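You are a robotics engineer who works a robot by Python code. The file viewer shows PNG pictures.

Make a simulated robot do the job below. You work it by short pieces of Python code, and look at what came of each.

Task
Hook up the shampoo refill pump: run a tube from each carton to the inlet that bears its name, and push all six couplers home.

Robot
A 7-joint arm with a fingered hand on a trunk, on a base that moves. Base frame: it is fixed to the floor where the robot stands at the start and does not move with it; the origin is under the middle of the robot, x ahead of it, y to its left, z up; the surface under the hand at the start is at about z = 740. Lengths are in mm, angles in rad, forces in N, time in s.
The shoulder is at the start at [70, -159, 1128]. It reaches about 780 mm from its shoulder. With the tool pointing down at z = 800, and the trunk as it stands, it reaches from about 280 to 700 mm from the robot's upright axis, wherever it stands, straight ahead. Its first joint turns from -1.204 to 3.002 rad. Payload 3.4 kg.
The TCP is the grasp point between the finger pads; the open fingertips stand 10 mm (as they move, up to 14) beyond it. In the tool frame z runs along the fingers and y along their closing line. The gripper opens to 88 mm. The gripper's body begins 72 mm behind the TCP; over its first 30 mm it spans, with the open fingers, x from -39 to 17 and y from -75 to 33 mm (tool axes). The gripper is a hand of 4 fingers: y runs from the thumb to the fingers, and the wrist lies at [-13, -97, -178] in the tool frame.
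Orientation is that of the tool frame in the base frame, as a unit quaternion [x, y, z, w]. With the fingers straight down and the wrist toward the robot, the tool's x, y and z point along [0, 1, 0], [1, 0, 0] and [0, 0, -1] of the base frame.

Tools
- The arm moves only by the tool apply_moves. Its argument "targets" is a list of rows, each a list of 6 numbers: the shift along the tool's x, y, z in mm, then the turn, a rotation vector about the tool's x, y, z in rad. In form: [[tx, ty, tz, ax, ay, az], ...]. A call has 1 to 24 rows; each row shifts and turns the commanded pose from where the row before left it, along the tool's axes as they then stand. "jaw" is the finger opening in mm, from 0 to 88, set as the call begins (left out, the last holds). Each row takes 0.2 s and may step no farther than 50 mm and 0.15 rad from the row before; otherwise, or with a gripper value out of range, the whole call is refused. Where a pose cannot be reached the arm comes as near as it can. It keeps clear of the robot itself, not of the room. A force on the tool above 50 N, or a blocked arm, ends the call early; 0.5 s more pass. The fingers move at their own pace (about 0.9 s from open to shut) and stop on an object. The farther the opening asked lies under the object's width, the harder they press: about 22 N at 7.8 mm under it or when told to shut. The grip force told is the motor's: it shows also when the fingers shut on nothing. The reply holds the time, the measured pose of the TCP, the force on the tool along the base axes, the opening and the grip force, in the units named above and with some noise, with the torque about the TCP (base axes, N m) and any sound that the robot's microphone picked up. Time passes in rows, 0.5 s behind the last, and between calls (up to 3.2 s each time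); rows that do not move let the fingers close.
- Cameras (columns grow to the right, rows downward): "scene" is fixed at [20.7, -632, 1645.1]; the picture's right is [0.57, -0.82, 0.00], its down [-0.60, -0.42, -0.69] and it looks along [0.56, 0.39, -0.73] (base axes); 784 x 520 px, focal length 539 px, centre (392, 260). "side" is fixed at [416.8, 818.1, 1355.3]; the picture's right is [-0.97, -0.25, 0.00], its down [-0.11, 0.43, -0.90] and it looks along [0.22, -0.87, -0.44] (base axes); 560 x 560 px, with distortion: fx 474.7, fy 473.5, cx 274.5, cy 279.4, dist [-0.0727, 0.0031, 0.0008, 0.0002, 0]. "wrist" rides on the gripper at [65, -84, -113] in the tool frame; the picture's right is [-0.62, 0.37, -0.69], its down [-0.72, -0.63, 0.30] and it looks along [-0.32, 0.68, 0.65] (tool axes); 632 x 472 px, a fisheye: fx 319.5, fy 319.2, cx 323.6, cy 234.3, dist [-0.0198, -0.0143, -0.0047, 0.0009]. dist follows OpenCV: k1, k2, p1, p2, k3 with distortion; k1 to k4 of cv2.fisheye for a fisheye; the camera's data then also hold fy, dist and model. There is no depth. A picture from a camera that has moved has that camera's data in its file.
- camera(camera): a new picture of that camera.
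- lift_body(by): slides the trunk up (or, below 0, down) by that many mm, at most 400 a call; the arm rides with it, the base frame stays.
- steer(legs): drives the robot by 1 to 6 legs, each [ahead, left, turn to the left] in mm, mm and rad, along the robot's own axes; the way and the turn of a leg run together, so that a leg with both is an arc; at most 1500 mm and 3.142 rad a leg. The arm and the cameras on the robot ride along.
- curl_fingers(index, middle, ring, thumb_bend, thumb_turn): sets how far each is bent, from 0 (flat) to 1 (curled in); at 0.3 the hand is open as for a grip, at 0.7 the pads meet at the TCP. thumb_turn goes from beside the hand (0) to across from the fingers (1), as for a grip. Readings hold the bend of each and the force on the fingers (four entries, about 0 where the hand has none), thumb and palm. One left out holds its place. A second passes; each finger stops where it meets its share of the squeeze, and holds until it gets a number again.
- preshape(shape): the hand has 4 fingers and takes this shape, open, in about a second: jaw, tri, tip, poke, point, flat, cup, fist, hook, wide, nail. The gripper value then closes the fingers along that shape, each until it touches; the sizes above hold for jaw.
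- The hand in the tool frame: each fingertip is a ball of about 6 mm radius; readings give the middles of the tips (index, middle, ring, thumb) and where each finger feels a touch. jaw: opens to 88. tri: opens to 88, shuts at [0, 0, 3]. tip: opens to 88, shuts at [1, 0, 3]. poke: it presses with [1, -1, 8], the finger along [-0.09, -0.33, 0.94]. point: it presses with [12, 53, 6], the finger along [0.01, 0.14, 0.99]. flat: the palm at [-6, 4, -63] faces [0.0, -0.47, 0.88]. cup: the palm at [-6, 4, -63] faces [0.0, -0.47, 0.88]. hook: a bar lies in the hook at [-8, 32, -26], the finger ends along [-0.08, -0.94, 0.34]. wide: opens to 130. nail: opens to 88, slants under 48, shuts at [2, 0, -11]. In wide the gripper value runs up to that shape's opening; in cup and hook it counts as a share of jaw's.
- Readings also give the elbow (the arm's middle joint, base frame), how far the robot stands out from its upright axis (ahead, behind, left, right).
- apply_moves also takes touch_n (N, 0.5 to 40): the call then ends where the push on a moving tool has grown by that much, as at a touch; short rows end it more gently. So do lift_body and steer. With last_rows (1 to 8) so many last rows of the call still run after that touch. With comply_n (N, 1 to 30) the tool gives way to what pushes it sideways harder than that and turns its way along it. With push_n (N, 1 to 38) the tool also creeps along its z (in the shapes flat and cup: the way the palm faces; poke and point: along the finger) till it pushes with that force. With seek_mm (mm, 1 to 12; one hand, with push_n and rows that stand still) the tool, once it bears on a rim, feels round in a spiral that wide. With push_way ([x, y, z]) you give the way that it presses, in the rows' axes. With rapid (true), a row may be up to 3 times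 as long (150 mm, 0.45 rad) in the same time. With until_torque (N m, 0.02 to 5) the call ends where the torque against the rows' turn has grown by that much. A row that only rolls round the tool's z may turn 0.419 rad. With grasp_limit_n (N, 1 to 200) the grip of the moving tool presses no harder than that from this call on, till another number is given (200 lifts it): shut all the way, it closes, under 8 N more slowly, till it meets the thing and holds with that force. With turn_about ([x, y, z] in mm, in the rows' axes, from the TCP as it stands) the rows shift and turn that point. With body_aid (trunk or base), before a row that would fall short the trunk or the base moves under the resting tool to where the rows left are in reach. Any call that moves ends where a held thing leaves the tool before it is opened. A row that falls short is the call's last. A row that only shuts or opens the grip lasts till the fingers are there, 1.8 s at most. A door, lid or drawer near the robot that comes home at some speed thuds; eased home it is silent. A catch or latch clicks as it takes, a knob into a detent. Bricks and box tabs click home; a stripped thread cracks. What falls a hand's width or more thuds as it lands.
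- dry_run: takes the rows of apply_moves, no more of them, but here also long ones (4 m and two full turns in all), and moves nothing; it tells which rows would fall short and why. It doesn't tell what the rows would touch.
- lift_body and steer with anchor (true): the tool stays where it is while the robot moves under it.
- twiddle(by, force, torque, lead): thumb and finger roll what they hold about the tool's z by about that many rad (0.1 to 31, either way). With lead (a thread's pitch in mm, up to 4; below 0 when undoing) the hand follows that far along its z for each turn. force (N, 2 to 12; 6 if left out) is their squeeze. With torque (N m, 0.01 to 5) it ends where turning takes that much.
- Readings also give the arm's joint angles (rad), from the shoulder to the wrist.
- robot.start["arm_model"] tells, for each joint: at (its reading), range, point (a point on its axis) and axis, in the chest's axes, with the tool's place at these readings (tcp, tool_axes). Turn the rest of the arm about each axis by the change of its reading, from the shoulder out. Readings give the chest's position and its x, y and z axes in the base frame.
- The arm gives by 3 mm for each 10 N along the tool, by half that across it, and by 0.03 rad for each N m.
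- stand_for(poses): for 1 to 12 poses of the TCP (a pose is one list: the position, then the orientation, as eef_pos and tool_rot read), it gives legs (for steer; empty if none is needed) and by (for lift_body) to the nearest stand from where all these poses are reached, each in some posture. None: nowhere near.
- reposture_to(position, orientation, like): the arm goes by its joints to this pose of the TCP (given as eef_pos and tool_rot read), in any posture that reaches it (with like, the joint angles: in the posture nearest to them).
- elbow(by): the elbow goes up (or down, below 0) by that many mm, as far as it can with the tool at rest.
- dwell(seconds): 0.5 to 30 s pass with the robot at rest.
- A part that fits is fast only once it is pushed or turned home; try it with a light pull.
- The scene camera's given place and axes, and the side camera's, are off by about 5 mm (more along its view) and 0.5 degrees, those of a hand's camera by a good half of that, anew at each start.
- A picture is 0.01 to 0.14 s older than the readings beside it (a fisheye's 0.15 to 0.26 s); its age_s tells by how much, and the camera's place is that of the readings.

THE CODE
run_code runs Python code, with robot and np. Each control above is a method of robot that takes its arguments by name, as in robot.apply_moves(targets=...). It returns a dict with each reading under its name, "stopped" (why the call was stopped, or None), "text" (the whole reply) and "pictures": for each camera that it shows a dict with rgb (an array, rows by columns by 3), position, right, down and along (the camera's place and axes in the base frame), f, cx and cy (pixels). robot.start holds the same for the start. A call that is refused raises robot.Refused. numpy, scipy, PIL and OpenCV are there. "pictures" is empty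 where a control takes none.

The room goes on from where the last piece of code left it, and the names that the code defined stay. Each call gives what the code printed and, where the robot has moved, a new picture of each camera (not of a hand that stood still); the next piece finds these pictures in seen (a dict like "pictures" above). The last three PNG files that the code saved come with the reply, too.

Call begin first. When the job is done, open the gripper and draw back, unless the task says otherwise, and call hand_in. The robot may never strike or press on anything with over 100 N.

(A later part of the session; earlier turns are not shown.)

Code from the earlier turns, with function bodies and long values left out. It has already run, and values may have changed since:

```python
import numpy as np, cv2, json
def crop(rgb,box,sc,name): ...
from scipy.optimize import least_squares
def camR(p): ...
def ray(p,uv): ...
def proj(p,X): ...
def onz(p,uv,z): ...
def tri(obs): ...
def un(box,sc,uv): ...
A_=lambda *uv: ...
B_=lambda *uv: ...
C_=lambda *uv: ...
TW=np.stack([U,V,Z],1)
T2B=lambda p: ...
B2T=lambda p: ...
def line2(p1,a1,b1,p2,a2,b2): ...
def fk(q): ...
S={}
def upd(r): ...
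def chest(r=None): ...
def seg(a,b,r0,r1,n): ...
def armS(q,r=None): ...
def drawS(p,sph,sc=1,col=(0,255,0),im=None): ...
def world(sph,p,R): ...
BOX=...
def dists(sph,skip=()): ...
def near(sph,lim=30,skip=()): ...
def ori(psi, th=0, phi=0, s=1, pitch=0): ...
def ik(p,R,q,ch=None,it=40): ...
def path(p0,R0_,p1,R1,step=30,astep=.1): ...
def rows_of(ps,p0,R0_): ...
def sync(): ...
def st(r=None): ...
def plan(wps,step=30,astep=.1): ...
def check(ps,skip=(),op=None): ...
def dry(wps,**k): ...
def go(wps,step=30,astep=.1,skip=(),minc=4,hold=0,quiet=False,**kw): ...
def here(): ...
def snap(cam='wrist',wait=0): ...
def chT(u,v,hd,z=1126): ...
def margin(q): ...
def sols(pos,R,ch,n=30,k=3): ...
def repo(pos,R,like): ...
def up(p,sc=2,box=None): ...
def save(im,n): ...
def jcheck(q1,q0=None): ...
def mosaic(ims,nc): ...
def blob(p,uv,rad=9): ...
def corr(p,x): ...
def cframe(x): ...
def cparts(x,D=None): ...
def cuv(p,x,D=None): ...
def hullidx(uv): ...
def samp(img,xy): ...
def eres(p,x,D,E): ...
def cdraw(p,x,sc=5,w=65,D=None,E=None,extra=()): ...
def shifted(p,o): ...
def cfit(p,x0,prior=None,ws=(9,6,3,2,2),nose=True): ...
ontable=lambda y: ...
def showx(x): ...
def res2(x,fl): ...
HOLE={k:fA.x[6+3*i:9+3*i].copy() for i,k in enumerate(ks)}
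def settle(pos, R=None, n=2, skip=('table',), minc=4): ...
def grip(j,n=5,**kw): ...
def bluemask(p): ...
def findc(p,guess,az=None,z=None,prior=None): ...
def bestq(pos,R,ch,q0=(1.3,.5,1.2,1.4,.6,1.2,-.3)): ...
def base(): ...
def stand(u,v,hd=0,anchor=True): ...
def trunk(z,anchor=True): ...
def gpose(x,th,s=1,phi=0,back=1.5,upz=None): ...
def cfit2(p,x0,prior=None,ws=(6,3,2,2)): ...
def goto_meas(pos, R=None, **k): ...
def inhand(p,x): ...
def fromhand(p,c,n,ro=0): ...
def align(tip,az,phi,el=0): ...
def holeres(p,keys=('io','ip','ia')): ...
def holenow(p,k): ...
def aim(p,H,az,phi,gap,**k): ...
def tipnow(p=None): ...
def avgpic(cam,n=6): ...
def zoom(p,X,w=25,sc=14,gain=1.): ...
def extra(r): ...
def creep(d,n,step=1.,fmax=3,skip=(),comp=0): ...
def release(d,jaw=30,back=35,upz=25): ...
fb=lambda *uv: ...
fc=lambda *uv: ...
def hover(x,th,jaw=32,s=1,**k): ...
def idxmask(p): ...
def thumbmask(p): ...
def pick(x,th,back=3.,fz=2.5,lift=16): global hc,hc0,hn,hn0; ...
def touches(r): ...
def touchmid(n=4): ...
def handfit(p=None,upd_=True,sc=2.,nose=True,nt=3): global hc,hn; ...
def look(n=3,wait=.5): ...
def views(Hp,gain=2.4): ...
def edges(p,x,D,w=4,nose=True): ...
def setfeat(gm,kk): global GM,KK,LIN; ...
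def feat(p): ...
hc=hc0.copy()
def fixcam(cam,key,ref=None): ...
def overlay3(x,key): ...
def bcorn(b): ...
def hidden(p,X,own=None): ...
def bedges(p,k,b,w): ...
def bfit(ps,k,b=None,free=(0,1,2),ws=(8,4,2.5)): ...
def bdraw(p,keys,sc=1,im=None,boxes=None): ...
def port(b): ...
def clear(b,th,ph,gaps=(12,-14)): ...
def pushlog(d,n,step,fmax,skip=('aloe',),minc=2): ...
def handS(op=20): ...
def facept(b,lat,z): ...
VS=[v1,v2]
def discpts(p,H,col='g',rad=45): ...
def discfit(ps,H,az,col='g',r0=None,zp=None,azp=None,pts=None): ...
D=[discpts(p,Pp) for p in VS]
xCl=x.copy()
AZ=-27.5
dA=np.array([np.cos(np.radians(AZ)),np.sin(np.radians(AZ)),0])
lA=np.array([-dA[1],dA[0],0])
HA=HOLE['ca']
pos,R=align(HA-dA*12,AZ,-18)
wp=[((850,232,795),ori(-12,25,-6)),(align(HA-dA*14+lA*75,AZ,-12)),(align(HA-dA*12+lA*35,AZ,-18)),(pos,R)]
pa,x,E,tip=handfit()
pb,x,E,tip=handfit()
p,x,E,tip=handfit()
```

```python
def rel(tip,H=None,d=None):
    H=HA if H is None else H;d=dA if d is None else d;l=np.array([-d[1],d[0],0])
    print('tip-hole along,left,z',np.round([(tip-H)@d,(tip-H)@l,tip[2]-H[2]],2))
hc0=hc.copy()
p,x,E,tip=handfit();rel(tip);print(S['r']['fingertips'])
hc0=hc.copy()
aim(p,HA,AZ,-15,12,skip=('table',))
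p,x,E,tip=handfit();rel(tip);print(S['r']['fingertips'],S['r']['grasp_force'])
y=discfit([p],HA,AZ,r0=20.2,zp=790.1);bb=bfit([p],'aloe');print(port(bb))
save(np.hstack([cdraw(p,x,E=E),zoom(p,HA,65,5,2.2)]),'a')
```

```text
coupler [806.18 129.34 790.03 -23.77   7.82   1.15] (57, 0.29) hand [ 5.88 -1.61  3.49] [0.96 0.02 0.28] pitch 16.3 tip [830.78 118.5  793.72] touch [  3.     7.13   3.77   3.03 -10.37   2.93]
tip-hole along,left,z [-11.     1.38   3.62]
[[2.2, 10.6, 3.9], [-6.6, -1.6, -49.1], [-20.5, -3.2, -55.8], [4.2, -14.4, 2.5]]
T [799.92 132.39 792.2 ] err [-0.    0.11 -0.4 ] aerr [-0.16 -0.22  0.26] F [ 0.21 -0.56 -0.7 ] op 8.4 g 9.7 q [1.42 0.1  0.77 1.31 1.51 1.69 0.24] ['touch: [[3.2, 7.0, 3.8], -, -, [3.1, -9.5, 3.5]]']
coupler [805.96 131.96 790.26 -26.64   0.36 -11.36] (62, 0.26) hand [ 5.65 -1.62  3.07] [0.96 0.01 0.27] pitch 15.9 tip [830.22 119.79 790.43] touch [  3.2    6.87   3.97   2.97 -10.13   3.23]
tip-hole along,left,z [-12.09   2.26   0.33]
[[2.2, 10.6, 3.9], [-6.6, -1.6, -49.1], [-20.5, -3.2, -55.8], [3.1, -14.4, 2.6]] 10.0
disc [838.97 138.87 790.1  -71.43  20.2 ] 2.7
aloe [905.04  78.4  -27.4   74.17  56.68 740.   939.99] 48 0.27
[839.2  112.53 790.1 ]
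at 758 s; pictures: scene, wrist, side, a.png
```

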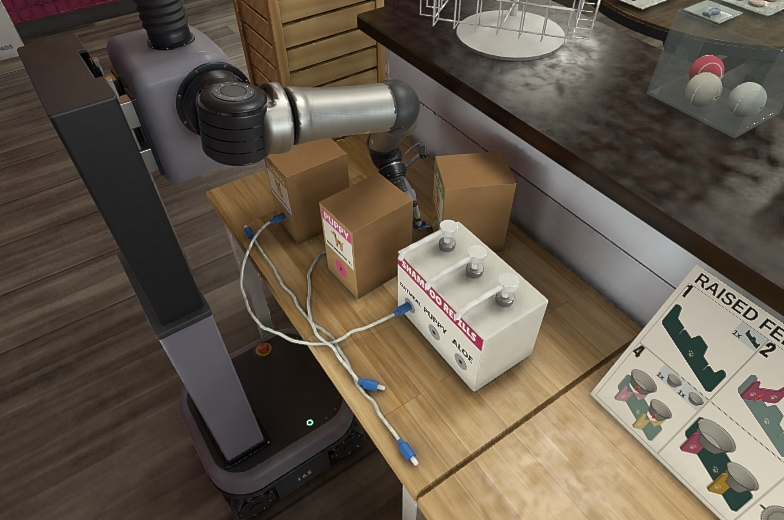

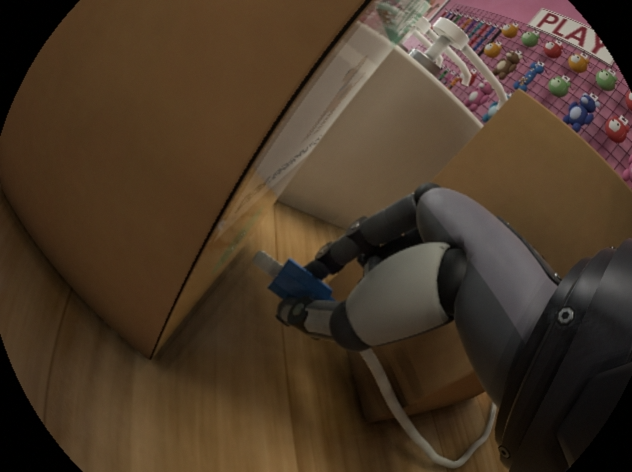

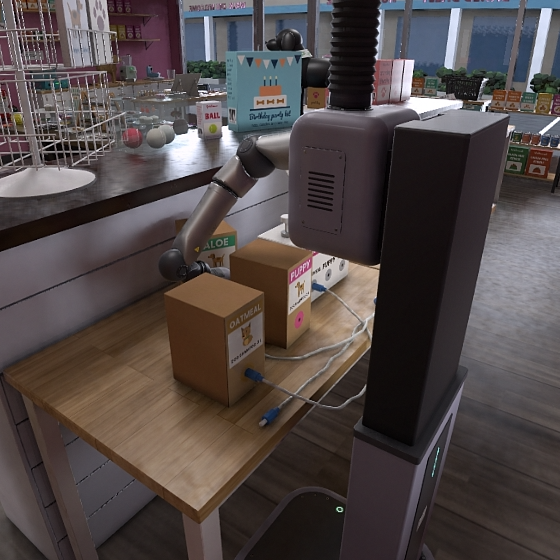

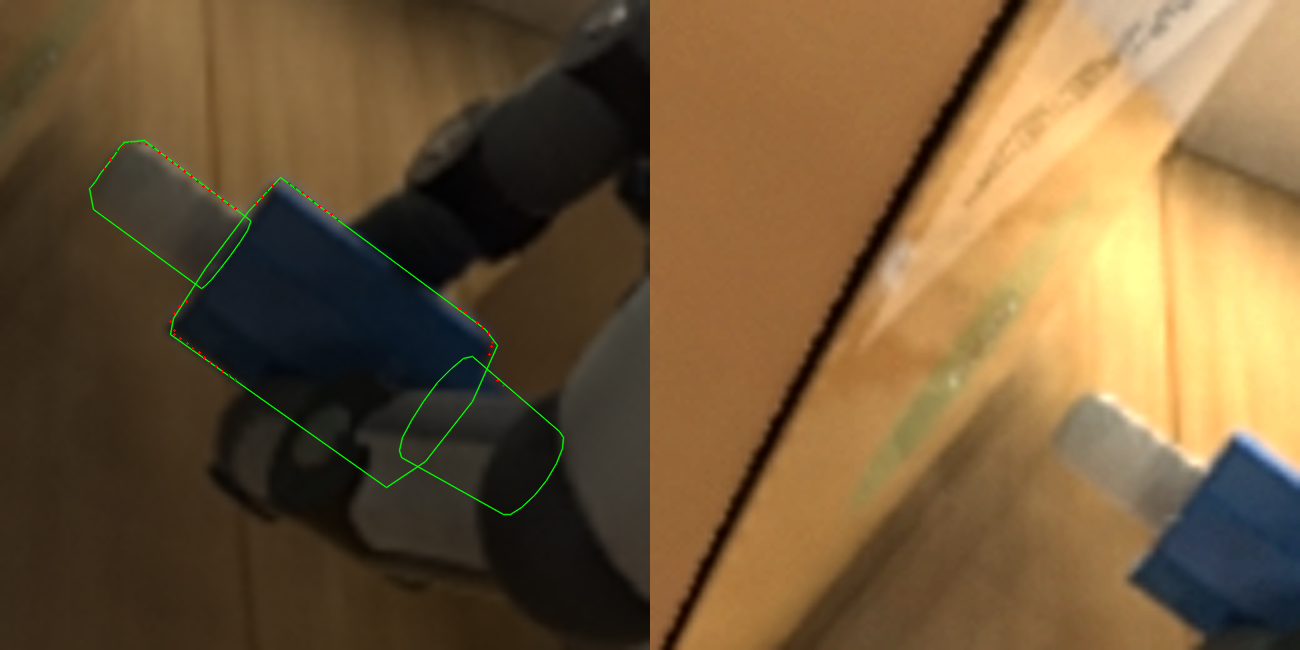

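```python
def boxshift(p,k,b=None,zs=.7,ws=(6,3,2.5)):
    b=np.array(BOX[k] if b is None else b,float);s=np.zeros(3)
    for w in ws:
        bb=b.copy();bb[:2]+=s[:2];bb[5:7]+=s[2]
        E=bedges(p,k,bb,w);C=bcorn(b);X=np.array([C[i]+(C[j]-C[i])*t for i,j,t,_,_ in E]);uv=np.array([e[3] for e in E]);nn=np.array([e[4] for e in E])
        f=least_squares(lambda y:np.r_[((proj(p,(X+y)@TW.T)-uv)*nn).sum(1),y[2]/zs*.7],s,loss='cauchy',f_scale=.8);s=f.x
    return s,len(E),round(np.median(np.abs(f.fun)),2)
def shifted(p,s):
    q=dict(p);q['position']=p['position']-T2B(s);return q
ALLV=VS+[pa,pb,p]
for it in range(2):
    SH=[boxshift(v,'aloe') for v in ALLV]
    BOX['aloe']=bfit([shifted(v,s[0]) for v,s in zip(ALLV,SH)],'aloe',free=(2,3,4))
for s in SH: print(s)
VC=[shifted(v,s[0]) for v,s in zip(VS,SH)]
y=discfit(VC,HA,AZ);y2=discfit(VC,HA,AZ,zp=790.1)
ob=[(v,dd[1]) for v,dd in zip(VC,D) if dd[1] is not None];X,e=tri(ob);print(B2T(X),e)
print([B2T(onz(v,uv,790.1)) for v,uv in ob]);print(port(BOX['aloe']))
```

```text
aloe [905.95  78.3  -27.36  74.12  56.72 740.   939.99] 450 0.26
aloe [905.95  78.3  -27.34  74.12  56.75 740.   939.99] 462 0.25
(array([ 0.9 , -0.97,  2.22]), 54, np.float64(0.32))
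(array([-0.35,  0.31,  0.97]), 47, np.float64(0.26))
(array([-0.07, -2.22,  1.29]), 37, np.float64(0.24))
(array([-0.87, -1.13,  0.4 ]), 66, np.float64(0.29))
(array([-0.67,  0.03, -0.58]), 69, np.float64(0.29))
(array([0.07, 0.31, 0.26]), 47, np.float64(0.27))
(array([-0.62, -0.43,  0.82]), 47, np.float64(0.22))
(array([0.52, 0.15, 0.55]), 48, np.float64(0.23))
(array([-0.9 ,  0.16,  0.25]), 48, np.float64(0.27))
disc [839.87 112.53 788.61 -27.49  20.07] 0.22
disc [839.87 112.54 788.63 -27.49  20.07] 0.22
[839.46 111.03 787.03] [0.8  0.26 0.98 0.83 1.21]
[array([840.46, 115.66, 790.1 ]), array([839.59, 114.4 , 790.1 ]), array([839.66, 114.07, 790.1 ]), array([839.5 , 112.63, 790.1 ]), array([841.22, 116.45, 790.1 ])]
[840.11 112.33 790.1 ]
at 758 s; pictures: none, as the robot has not moved
```

```python
HB=y[:3].copy();AZ=-27.4;dA=np.array([np.cos(np.radians(AZ)),np.sin(np.radians(AZ)),0]);lA=np.array([-dA[1],dA[0],0])
def fitall(key='aloe',nt=4):
    global hc0
    p,x,E,tip=handfit(nt=nt);s=boxshift(p,key);print('shift',s);H=HB+s[0];rel(tip,H);hc0=(hc0+hc)/2
    return p,x,E,tip,H
H=HB+SH[-1][0]
aim(p,H,AZ,-15,7,skip=('table',))
p,x,E,tip,H=fitall()
save(np.hstack([cdraw(p,x,E=E),zoom(p,HA,65,5,2.2)]),'a')
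```

```text
T [803.91 128.66 790.9 ] err [ 1.24 -0.14 -0.34] aerr [ 0.16 -0.06  0.  ] F [-0.7   0.16 -0.1 ] op 8.4 g 9.7 q [1.41 0.11 0.78 1.28 1.52 1.68 0.22] ['touch: [[2.9, 6.5, 3.4], -, -, [2.6, -10.7, 2.9]]']
coupler [808.88 127.85 788.9  -30.05   0.88  34.52] (55, 0.2) hand [ 5.97 -1.48  3.05] [0.96 0.05 0.27] pitch 15.6 tip [832.36 114.26 789.32] touch [ 2.85  6.9   3.87  2.65 -9.88  3.22]
shift (array([-1.12, -0.07,  0.1 ]), 48, np.float64(0.26))
tip-hole along,left,z [-6.5  -1.34  0.61]
at 762 s; pictures: scene, wrist, side, a.png
```

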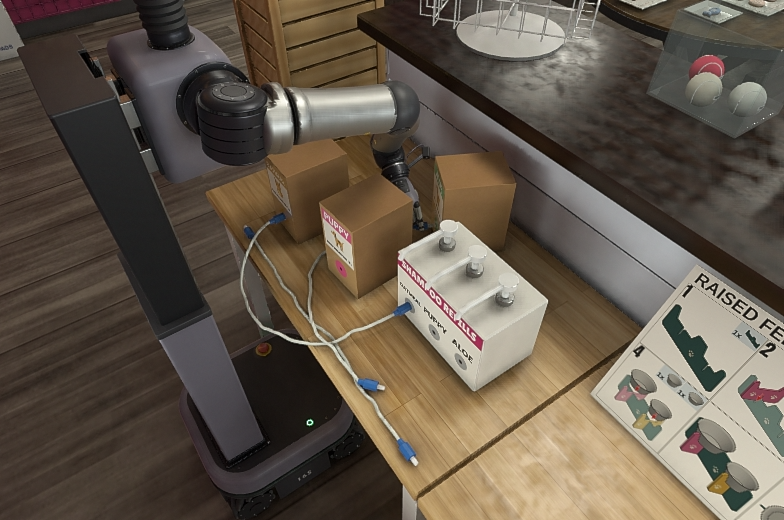

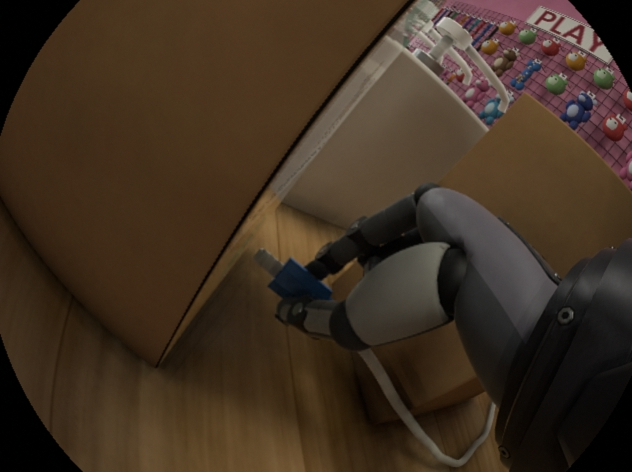

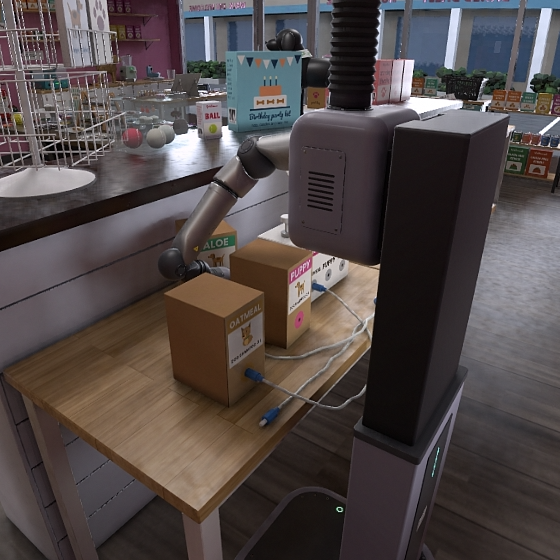

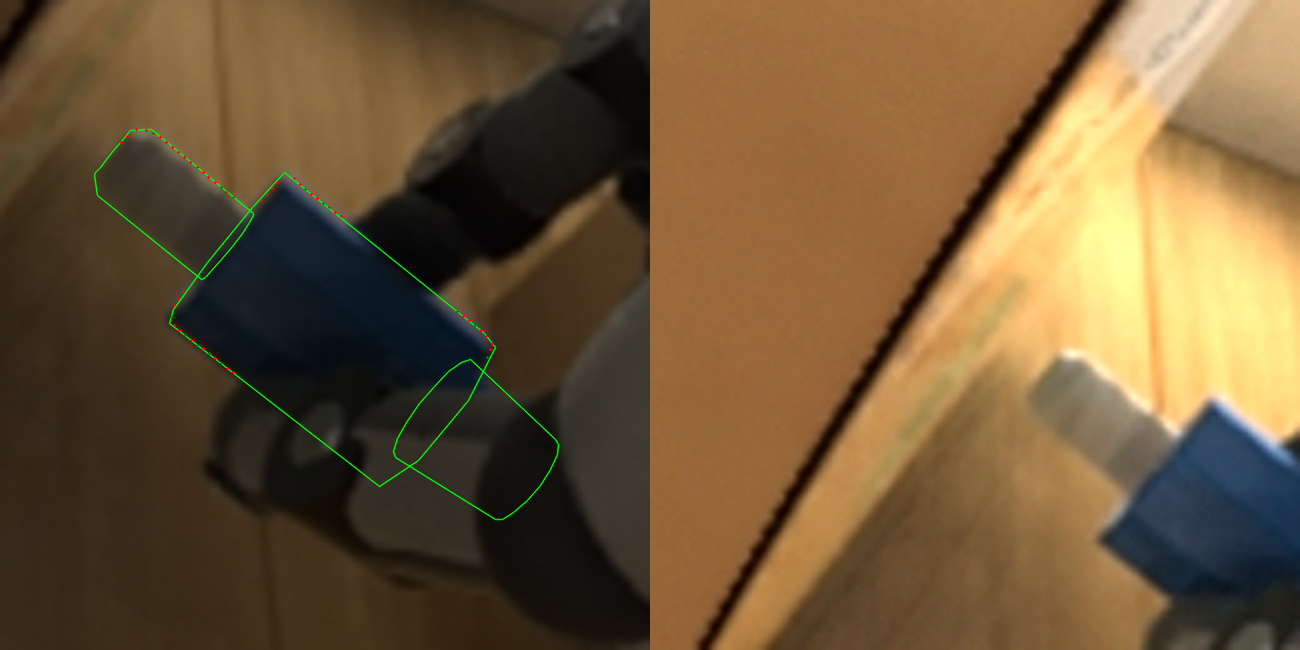

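```python
go([(here()+lA*1.0+[0,0,-.7]+dA*3.5,None)],hold=2,quiet=True,skip=('table',))
p,x,E,tip,H=fitall(nt=2)
print('H',H)
e=H-tip;e-=dA*(e@dA);print('resid',e)
go([(here()+np.clip(e*.7,-1.2,1.2)+dA*1.0,None)],hold=2,quiet=True,skip=('table',))
creep(dA,8,1.1,2.5,skip=('table',),comp=.1)
p=look(1);save(zoom(p,HA,65,8,2.2),'a')
```

```text
coupler [813.48 127.42 788.76 -30.03   1.27   3.83] (48, 0.28) hand [ 5.63 -1.69  3.2 ] [0.96 0.05 0.26] pitch 15.1 tip [836.97 113.84 789.36] touch [  3.4    6.85   4.25   2.1  -10.25   2.95]
shift (array([-0.27, -0.75,  0.03]), 45, np.float64(0.26))
tip-hole along,left,z [-3.29  0.62  0.71]
H [839.6  111.78 788.64]
resid [-0.29 -0.55 -0.71]
0 tip [838.13 111.25 789.93] F [ 0.1   0.08 -0.08] g 10.0 [2.2, 10.6, 3.9] [3.3, -13.9, 3.4] []
1 tip [838.89 110.68 787.63] F [-0.3   0.5   0.21] g 9.8 [2.2, 10.6, 3.9] [3.3, -13.9, 3.4] []
2 tip [839.44 109.5  789.43] F [-1.1   1.11 -0.14] g 9.8 [2.2, 10.6, 3.9] [3.3, -13.9, 3.4] []
3 tip [839.97 109.82 789.19] F [-1.15  0.6   0.04] g 9.7 [0.1, 9.8, 4.1] [3.3, -13.9, 3.4] []
4 tip [842.1  109.02 789.69] F [-1.07  1.12 -0.2 ] g 9.7 [0.8, 10.3, 4.6] [1.7, -14.1, 2.9] []
5 tip [841.97 108.75 789.43] F [ 0.64  0.2  -0.38] g 10.1 [-0.2, 9.7, 2.8] [0.8, -14.8, 2.6] []
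6 tip [843.66 109.93 788.23] F [-0.51  0.63  0.05] g 9.9 [-0.2, 9.7, 2.8] [0.8, -14.8, 2.6] []
7 tip [845.43 108.68 789.49] F [-0.53  0.32  0.32] g 10.2 [0.3, 9.1, 3.3] [-1.0, -13.3, 3.5] []
at 778 s; pictures: scene, wrist, side, a.png
```

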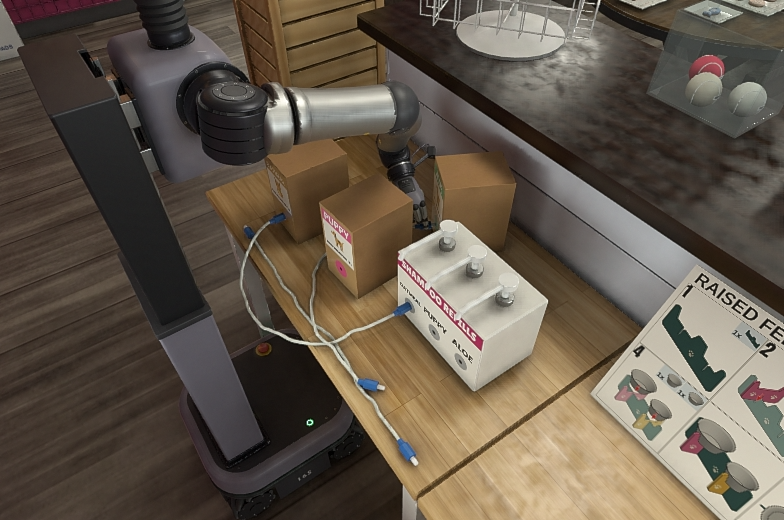

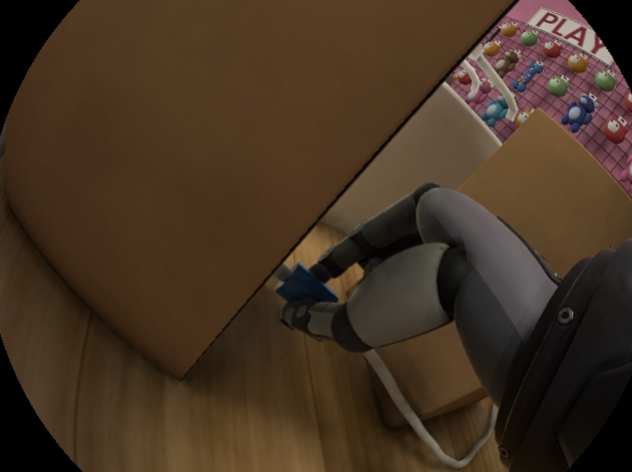

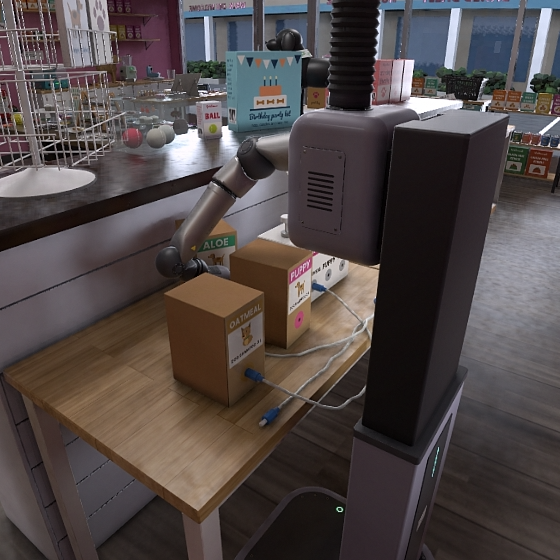

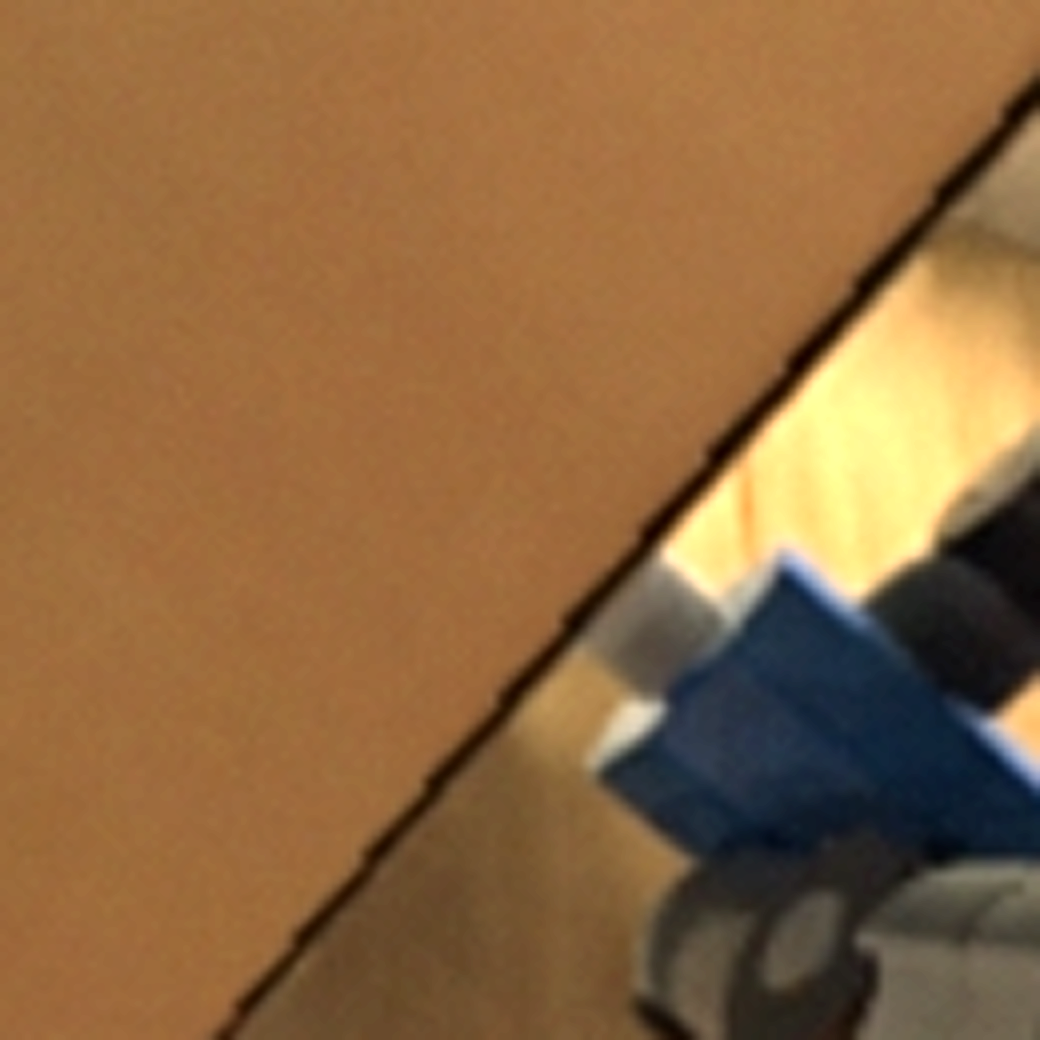

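```python
hc=hc-np.array([3.8,0,0]);hc0=hc.copy()
p,x,E,tip=handfit(nose=False,nt=3);s=boxshift(p,'aloe');H=HB+s[0];print(s);rel(tip,H)
save(cdraw(p,x,E=E),'a')
```

```text
coupler [817.98 124.34 789.   -25.21   6.7    2.26] (24, 0.2) hand [ 2.13 -1.3   2.19] [ 0.99 -0.    0.15] pitch 8.7 tip [842.36 112.86 792.17] touch [  0.8    7.67   3.13   0.13 -10.27   3.4 ]
(array([-1.07, -0.95, -0.  ]), 19, np.float64(0.25))
tip-hole along,left,z [2.58 2.77 3.56]
at 780 s; pictures: scene, wrist, side, a.png
```

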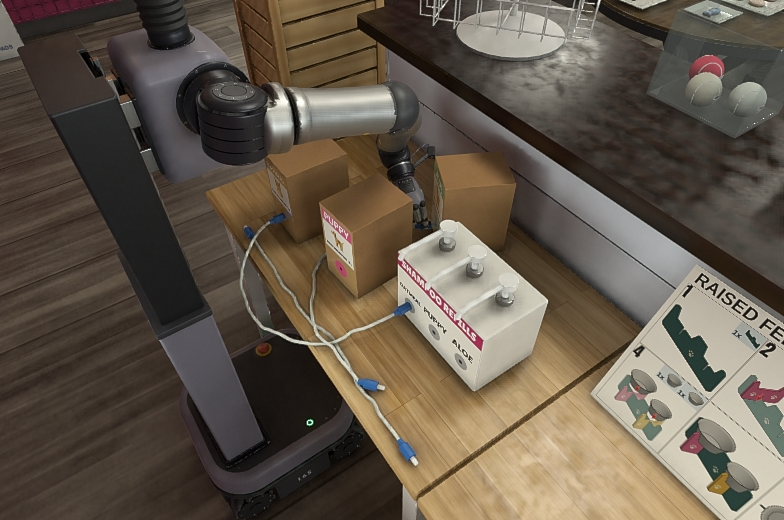

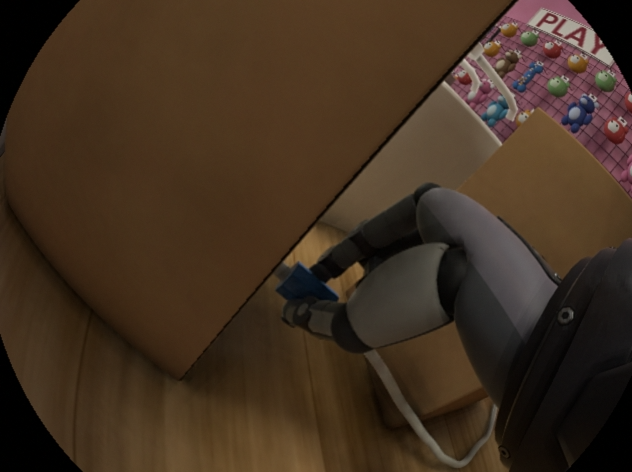

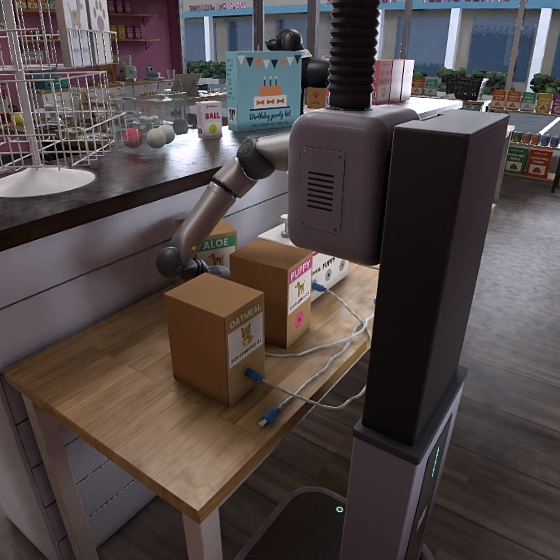

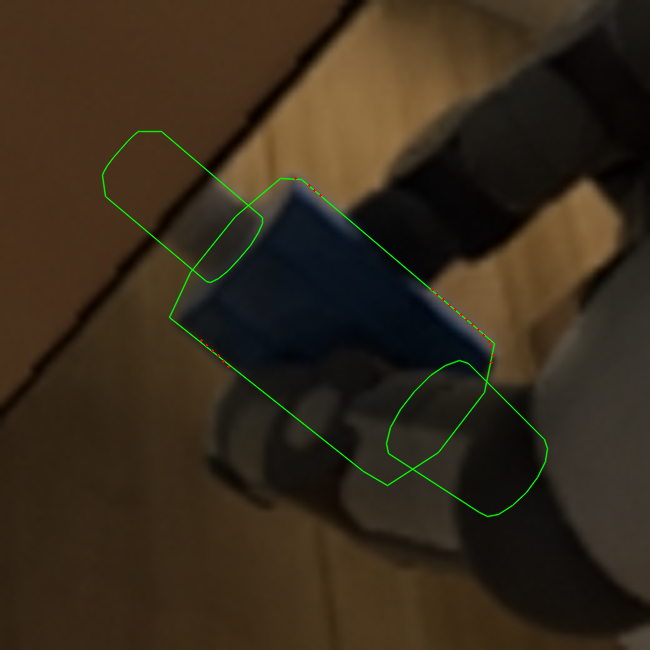

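```python
creep(dA,4,1.1,3.5,skip=('table',),comp=.1)
p,x,E,tip=handfit(nose=False,nt=3);s=boxshift(p,'aloe');H=HB+s[0];print(s);rel(tip,H)
save(np.clip(cdraw(p,x,E=E)*1.8,0,255).astype(np.uint8),'a')
```

```text
0 tip [842.59 113.12 791.16] F [ 0.34  3.31 -0.65] g 21.9 [2.1, 9.4, 3.6] [0.5, -13.3, 3.1] []
1 tip [842.99 113.16 791.06] F [-0.36  4.38 -1.28] g 22.6 [1.3, 8.3, 3.0] [0.5, -13.3, 3.1] []
2 tip [845.44 111.52 789.86] F [-0.47  4.16 -0.81] g 21.7 [1.3, 8.3, 3.0] [0.5, -13.3, 3.1] []
3 tip [845.86 111.26 789.86] F [-1.93  4.89 -0.65] g 21.7 [1.3, 8.3, 3.0] [0.5, -13.3, 3.1] []
coupler [818.3  124.92 788.07 -25.27   9.25  34.68] (33, 0.27) hand [ 1.21 -1.41  1.37] [0.99 0.01 0.11] pitch 6.2 tip [842.52 113.49 792.43] touch [ 1.17  7.1   3.3   0.67 -9.93  2.93]
(array([-1.18, -0.86,  0.  ]), 22, np.float64(0.43))
tip-hole along,left,z [2.55 3.38 3.82]
at 786 s; pictures: scene, wrist, side, a.png
```

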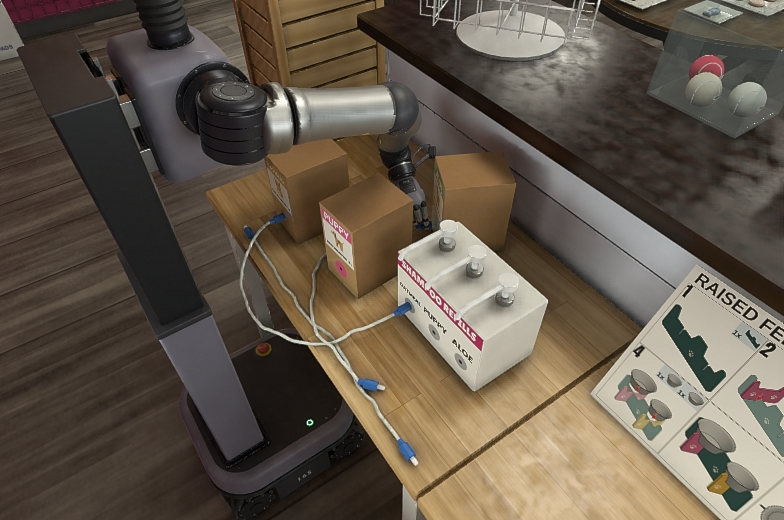

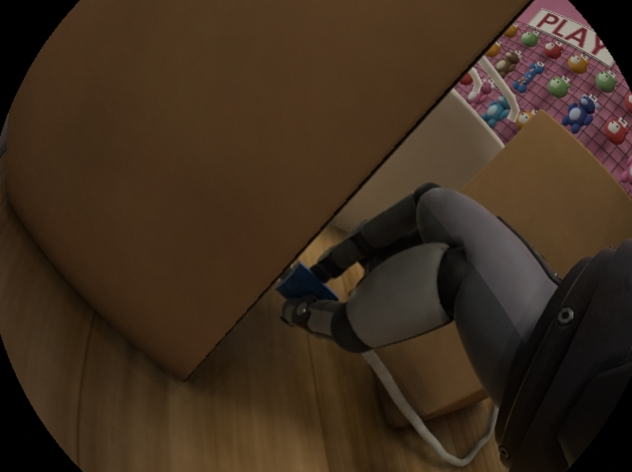

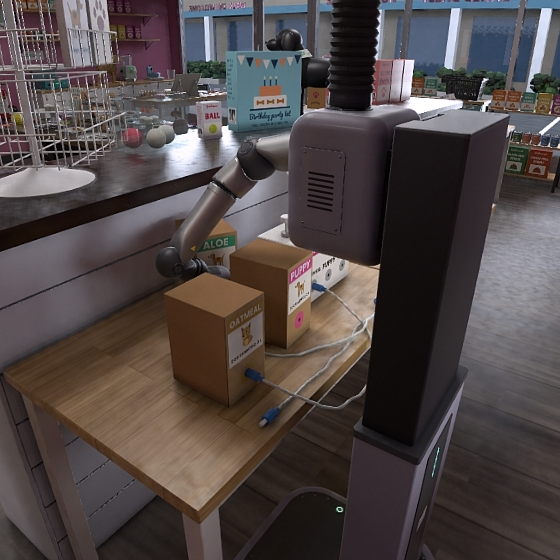

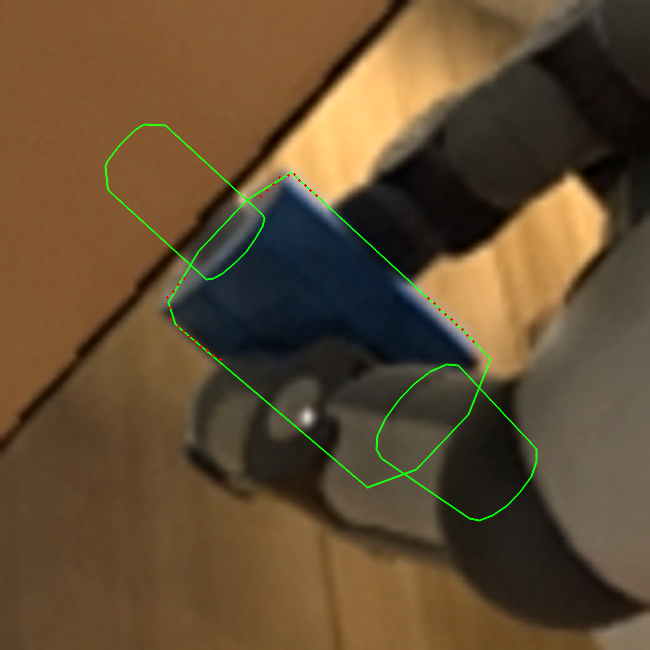

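```python
def ft(n=6):
    Fs=[];Ts=[]
    for i in range(n):
        r=upd(robot.dwell(seconds=.5));Fs.append(B2T(r['mean force']));Ts.append(B2T(r['torque']))
    F=np.mean(Fs,0);T=np.mean(Ts,0)*1000;M=np.array([dA,lA,[0,0,1]])
    print('F along,left,up',M@F,'T (N mm)',M@T,'+-',(np.std(Ts,0)*1000/np.sqrt(n)).round(0),'g',r['grasp_force'],r['finger forces'])
ft(8)
sc_=avgpic('scene',4);save(zoom(sc_,HA,22,20,2.5),'a')
```

```text
F along,left,up [-3.76  3.59 -0.79] T (N mm) [-9.91 18.92 67.5 ] +- [5. 7. 9.] g 22.1 [19.1, 0.0, 0.0, 0.1, 22.6, 0.0]
at 790 s; pictures: scene, wrist, side, a.png
```

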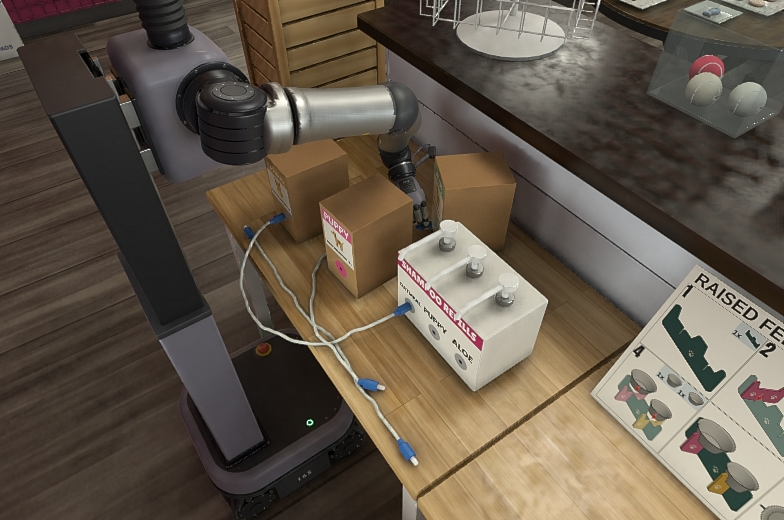

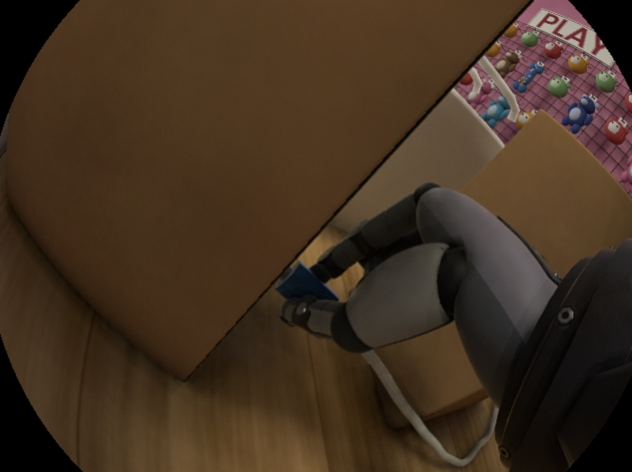

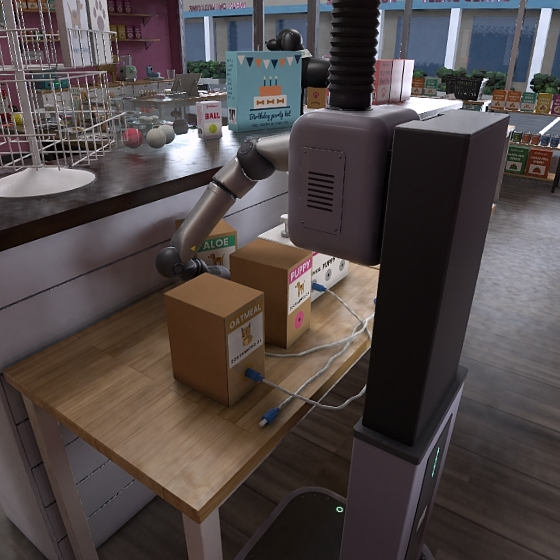

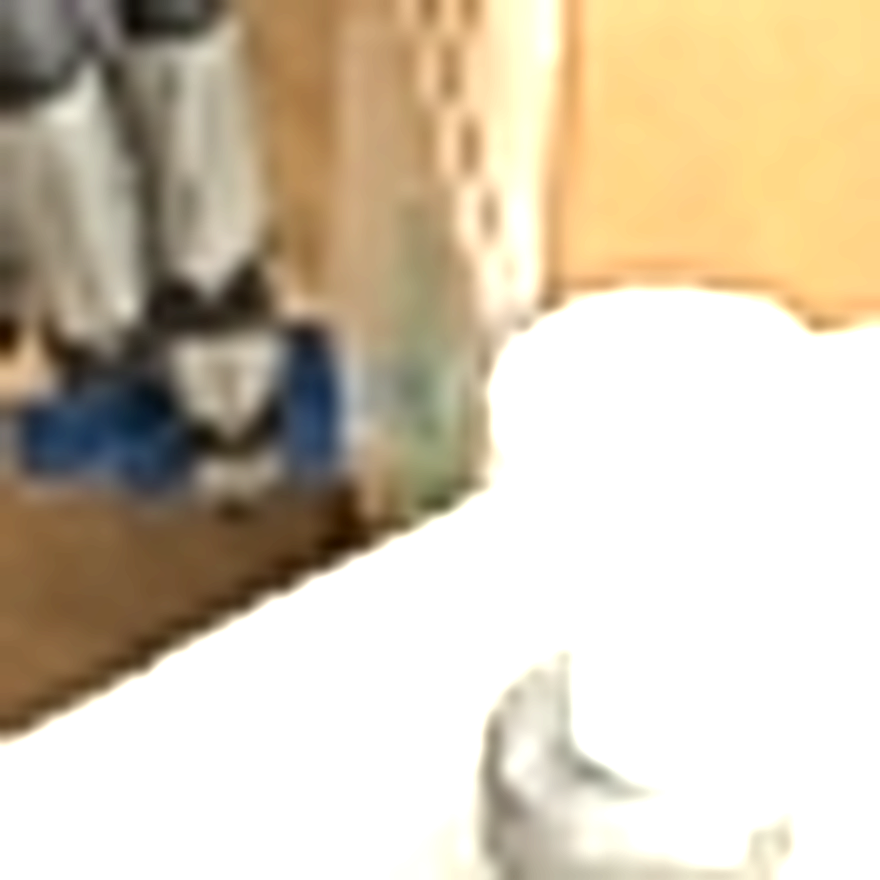

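```python
go([(here()+lA*1.5+[0,0,1.5],None)],hold=2,quiet=True,skip=('table',),minc=-3)
ft(3)
creep(dA,6,1.0,8,skip=('table',),comp=.15)
ft(3)
p=look(1);s=boxshift(p,'aloe');print(s)
sc_=avgpic('scene',3);save(np.hstack([zoom(sc_,HA,22,15,1.8),zoom(p,HA,66,5,2.2)]),'a')
```

```text
F along,left,up [-3.22  2.96 -1.81] T (N mm) [-9.03 34.91 60.  ] +- [7. 6. 5.] g 22.1 [19.4, 0.0, 0.0, 0.1, 22.1, 0.1]
0 tip [844.69 113.77 793.87] F [-3.51  5.15 -1.65] g 22.1 [0.9, 8.8, 2.7] [1.9, -12.4, 3.0] []
1 tip [845.82 113.19 794.64] F [-4.27  4.13 -1.2 ] g 22.2 [0.9, 8.8, 2.7] [-0.1, -12.5, 3.3] []
2 tip [846.53 111.32 793.64] F [-4.12  3.81 -1.13] g 22.1 [0.9, 8.8, 2.7] [-0.1, -12.5, 3.3] []
3 tip [846.57 111.77 793.34] F [-4.85  3.48 -0.76] g 22.0 [0.9, 8.8, 2.7] [-0.1, -12.5, 3.3] []
4 tip [846.89 111.76 793.23] F [-6.27  3.26 -0.93] g 22.3 [0.9, 8.8, 2.7] [1.3, -13.3, 2.1] []
5 tip [848.67 112.43 793.03] F [-7.87  3.82 -0.75] g 22.4 [0.9, 8.8, 2.7] [1.3, -13.3, 2.1] []
F along,left,up [-8.84 -0.17 -0.64] T (N mm) [-7.45  6.67 20.  ] +- [13.  5.  8.] g 21.6 [21.8, 0.0, 0.1, 0.0, 21.1, 0.0]
(array([ 0.02, -0.35,  0.  ]), 21, np.float64(0.31))
at 800 s; pictures: scene, wrist, side, a.png
```

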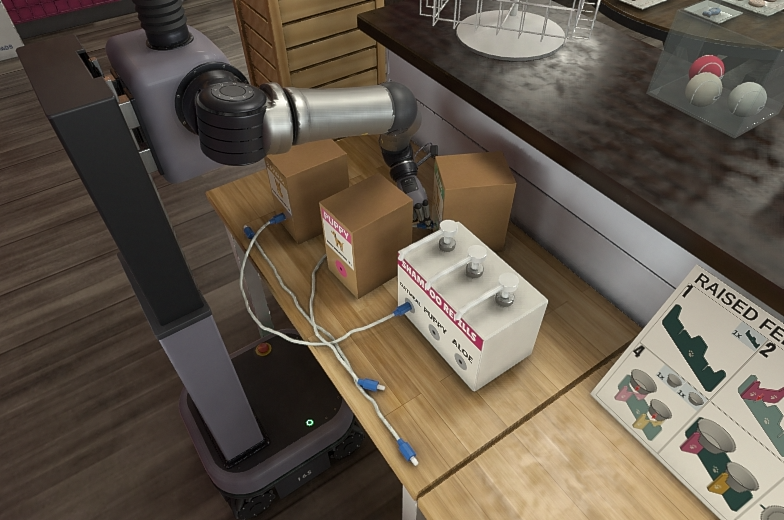

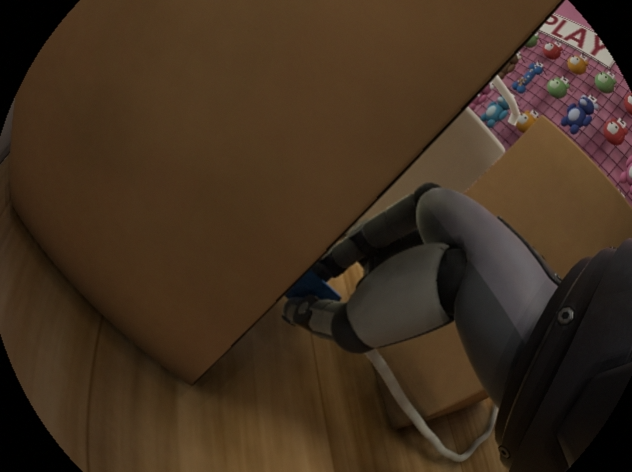

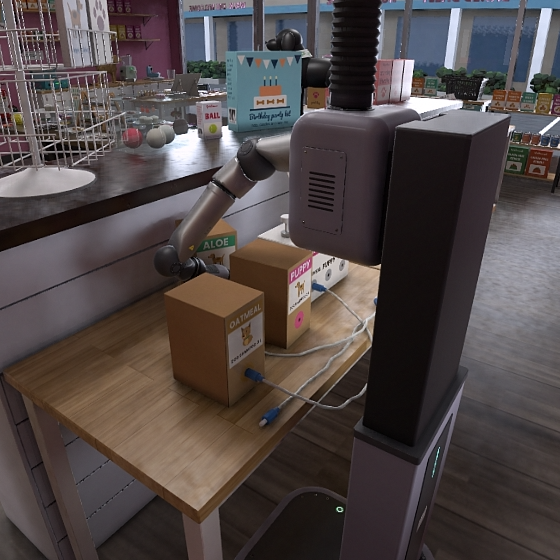

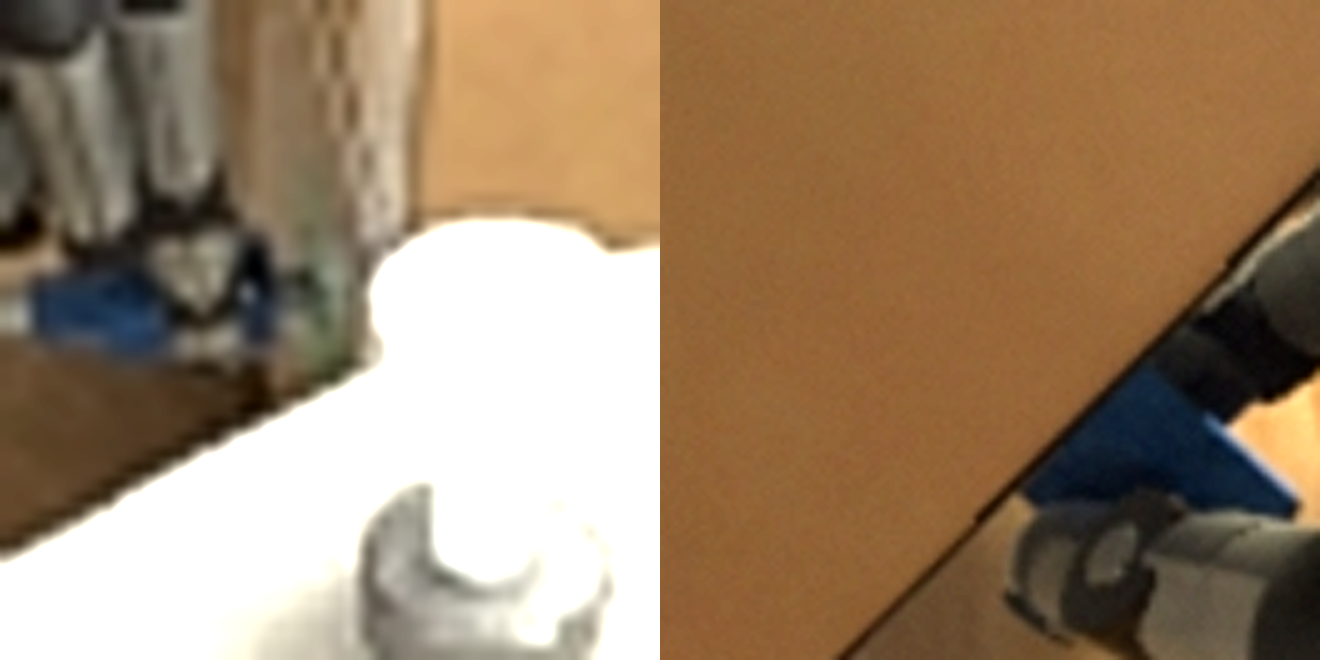

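```python
creep(dA,8,1.0,18,skip=('table',),comp=.15)
p=look(1);s=boxshift(p,'aloe');print(s)
sc_=avgpic('scene',3);save(np.hstack([zoom(sc_,HA,22,15,1.8),zoom(p,HA,66,5,2.2)]),'a')
```

```text
0 tip [848.51 112.59 792.93] F [-8.23  4.53 -0.84] g 22.5 [0.6, 10.5, 2.8] [0.7, -12.0, 2.7] []
1 tip [848.74 112.42 792.86] F [-9.49  5.09 -0.49] g 22.2 [0.6, 10.5, 2.8] [0.7, -12.0, 2.7] []
2 tip [849.   112.31 792.96] F [-11.35   5.86  -0.07] g 22.5 [0.6, 10.5, 2.8] [0.7, -12.0, 2.7] []
3 tip [850.48 110.1  792.19] F [-10.34   5.71  -0.9 ] g 22.2 [0.6, 10.5, 2.8] [0.7, -12.0, 2.7] []
4 tip [850.65 109.77 792.28] F [-10.56   6.7   -0.79] g 22.1 [0.6, 10.5, 2.8] [0.7, -12.0, 2.7] []
5 tip [852.56 109.7  794.06] F [-10.42   5.98   0.17] g 22.2 [0.6, 10.5, 2.8] [0.7, -12.0, 2.7] []
6 tip [852.78 109.68 794.26] F [-11.16   6.06  -0.5 ] g 22.2 [0.6, 10.5, 2.8] [0.7, -12.0, 2.7] []
7 tip [852.81 109.59 794.36] F [-11.21   6.01  -0.65] g 22.1 [0.6, 10.5, 2.8] [0.7, -12.0, 2.7] []
(array([ 6.37, -3.68, -0.  ]), 9, np.float64(0.13))
at 808 s; pictures: scene, wrist, side, a.png
```

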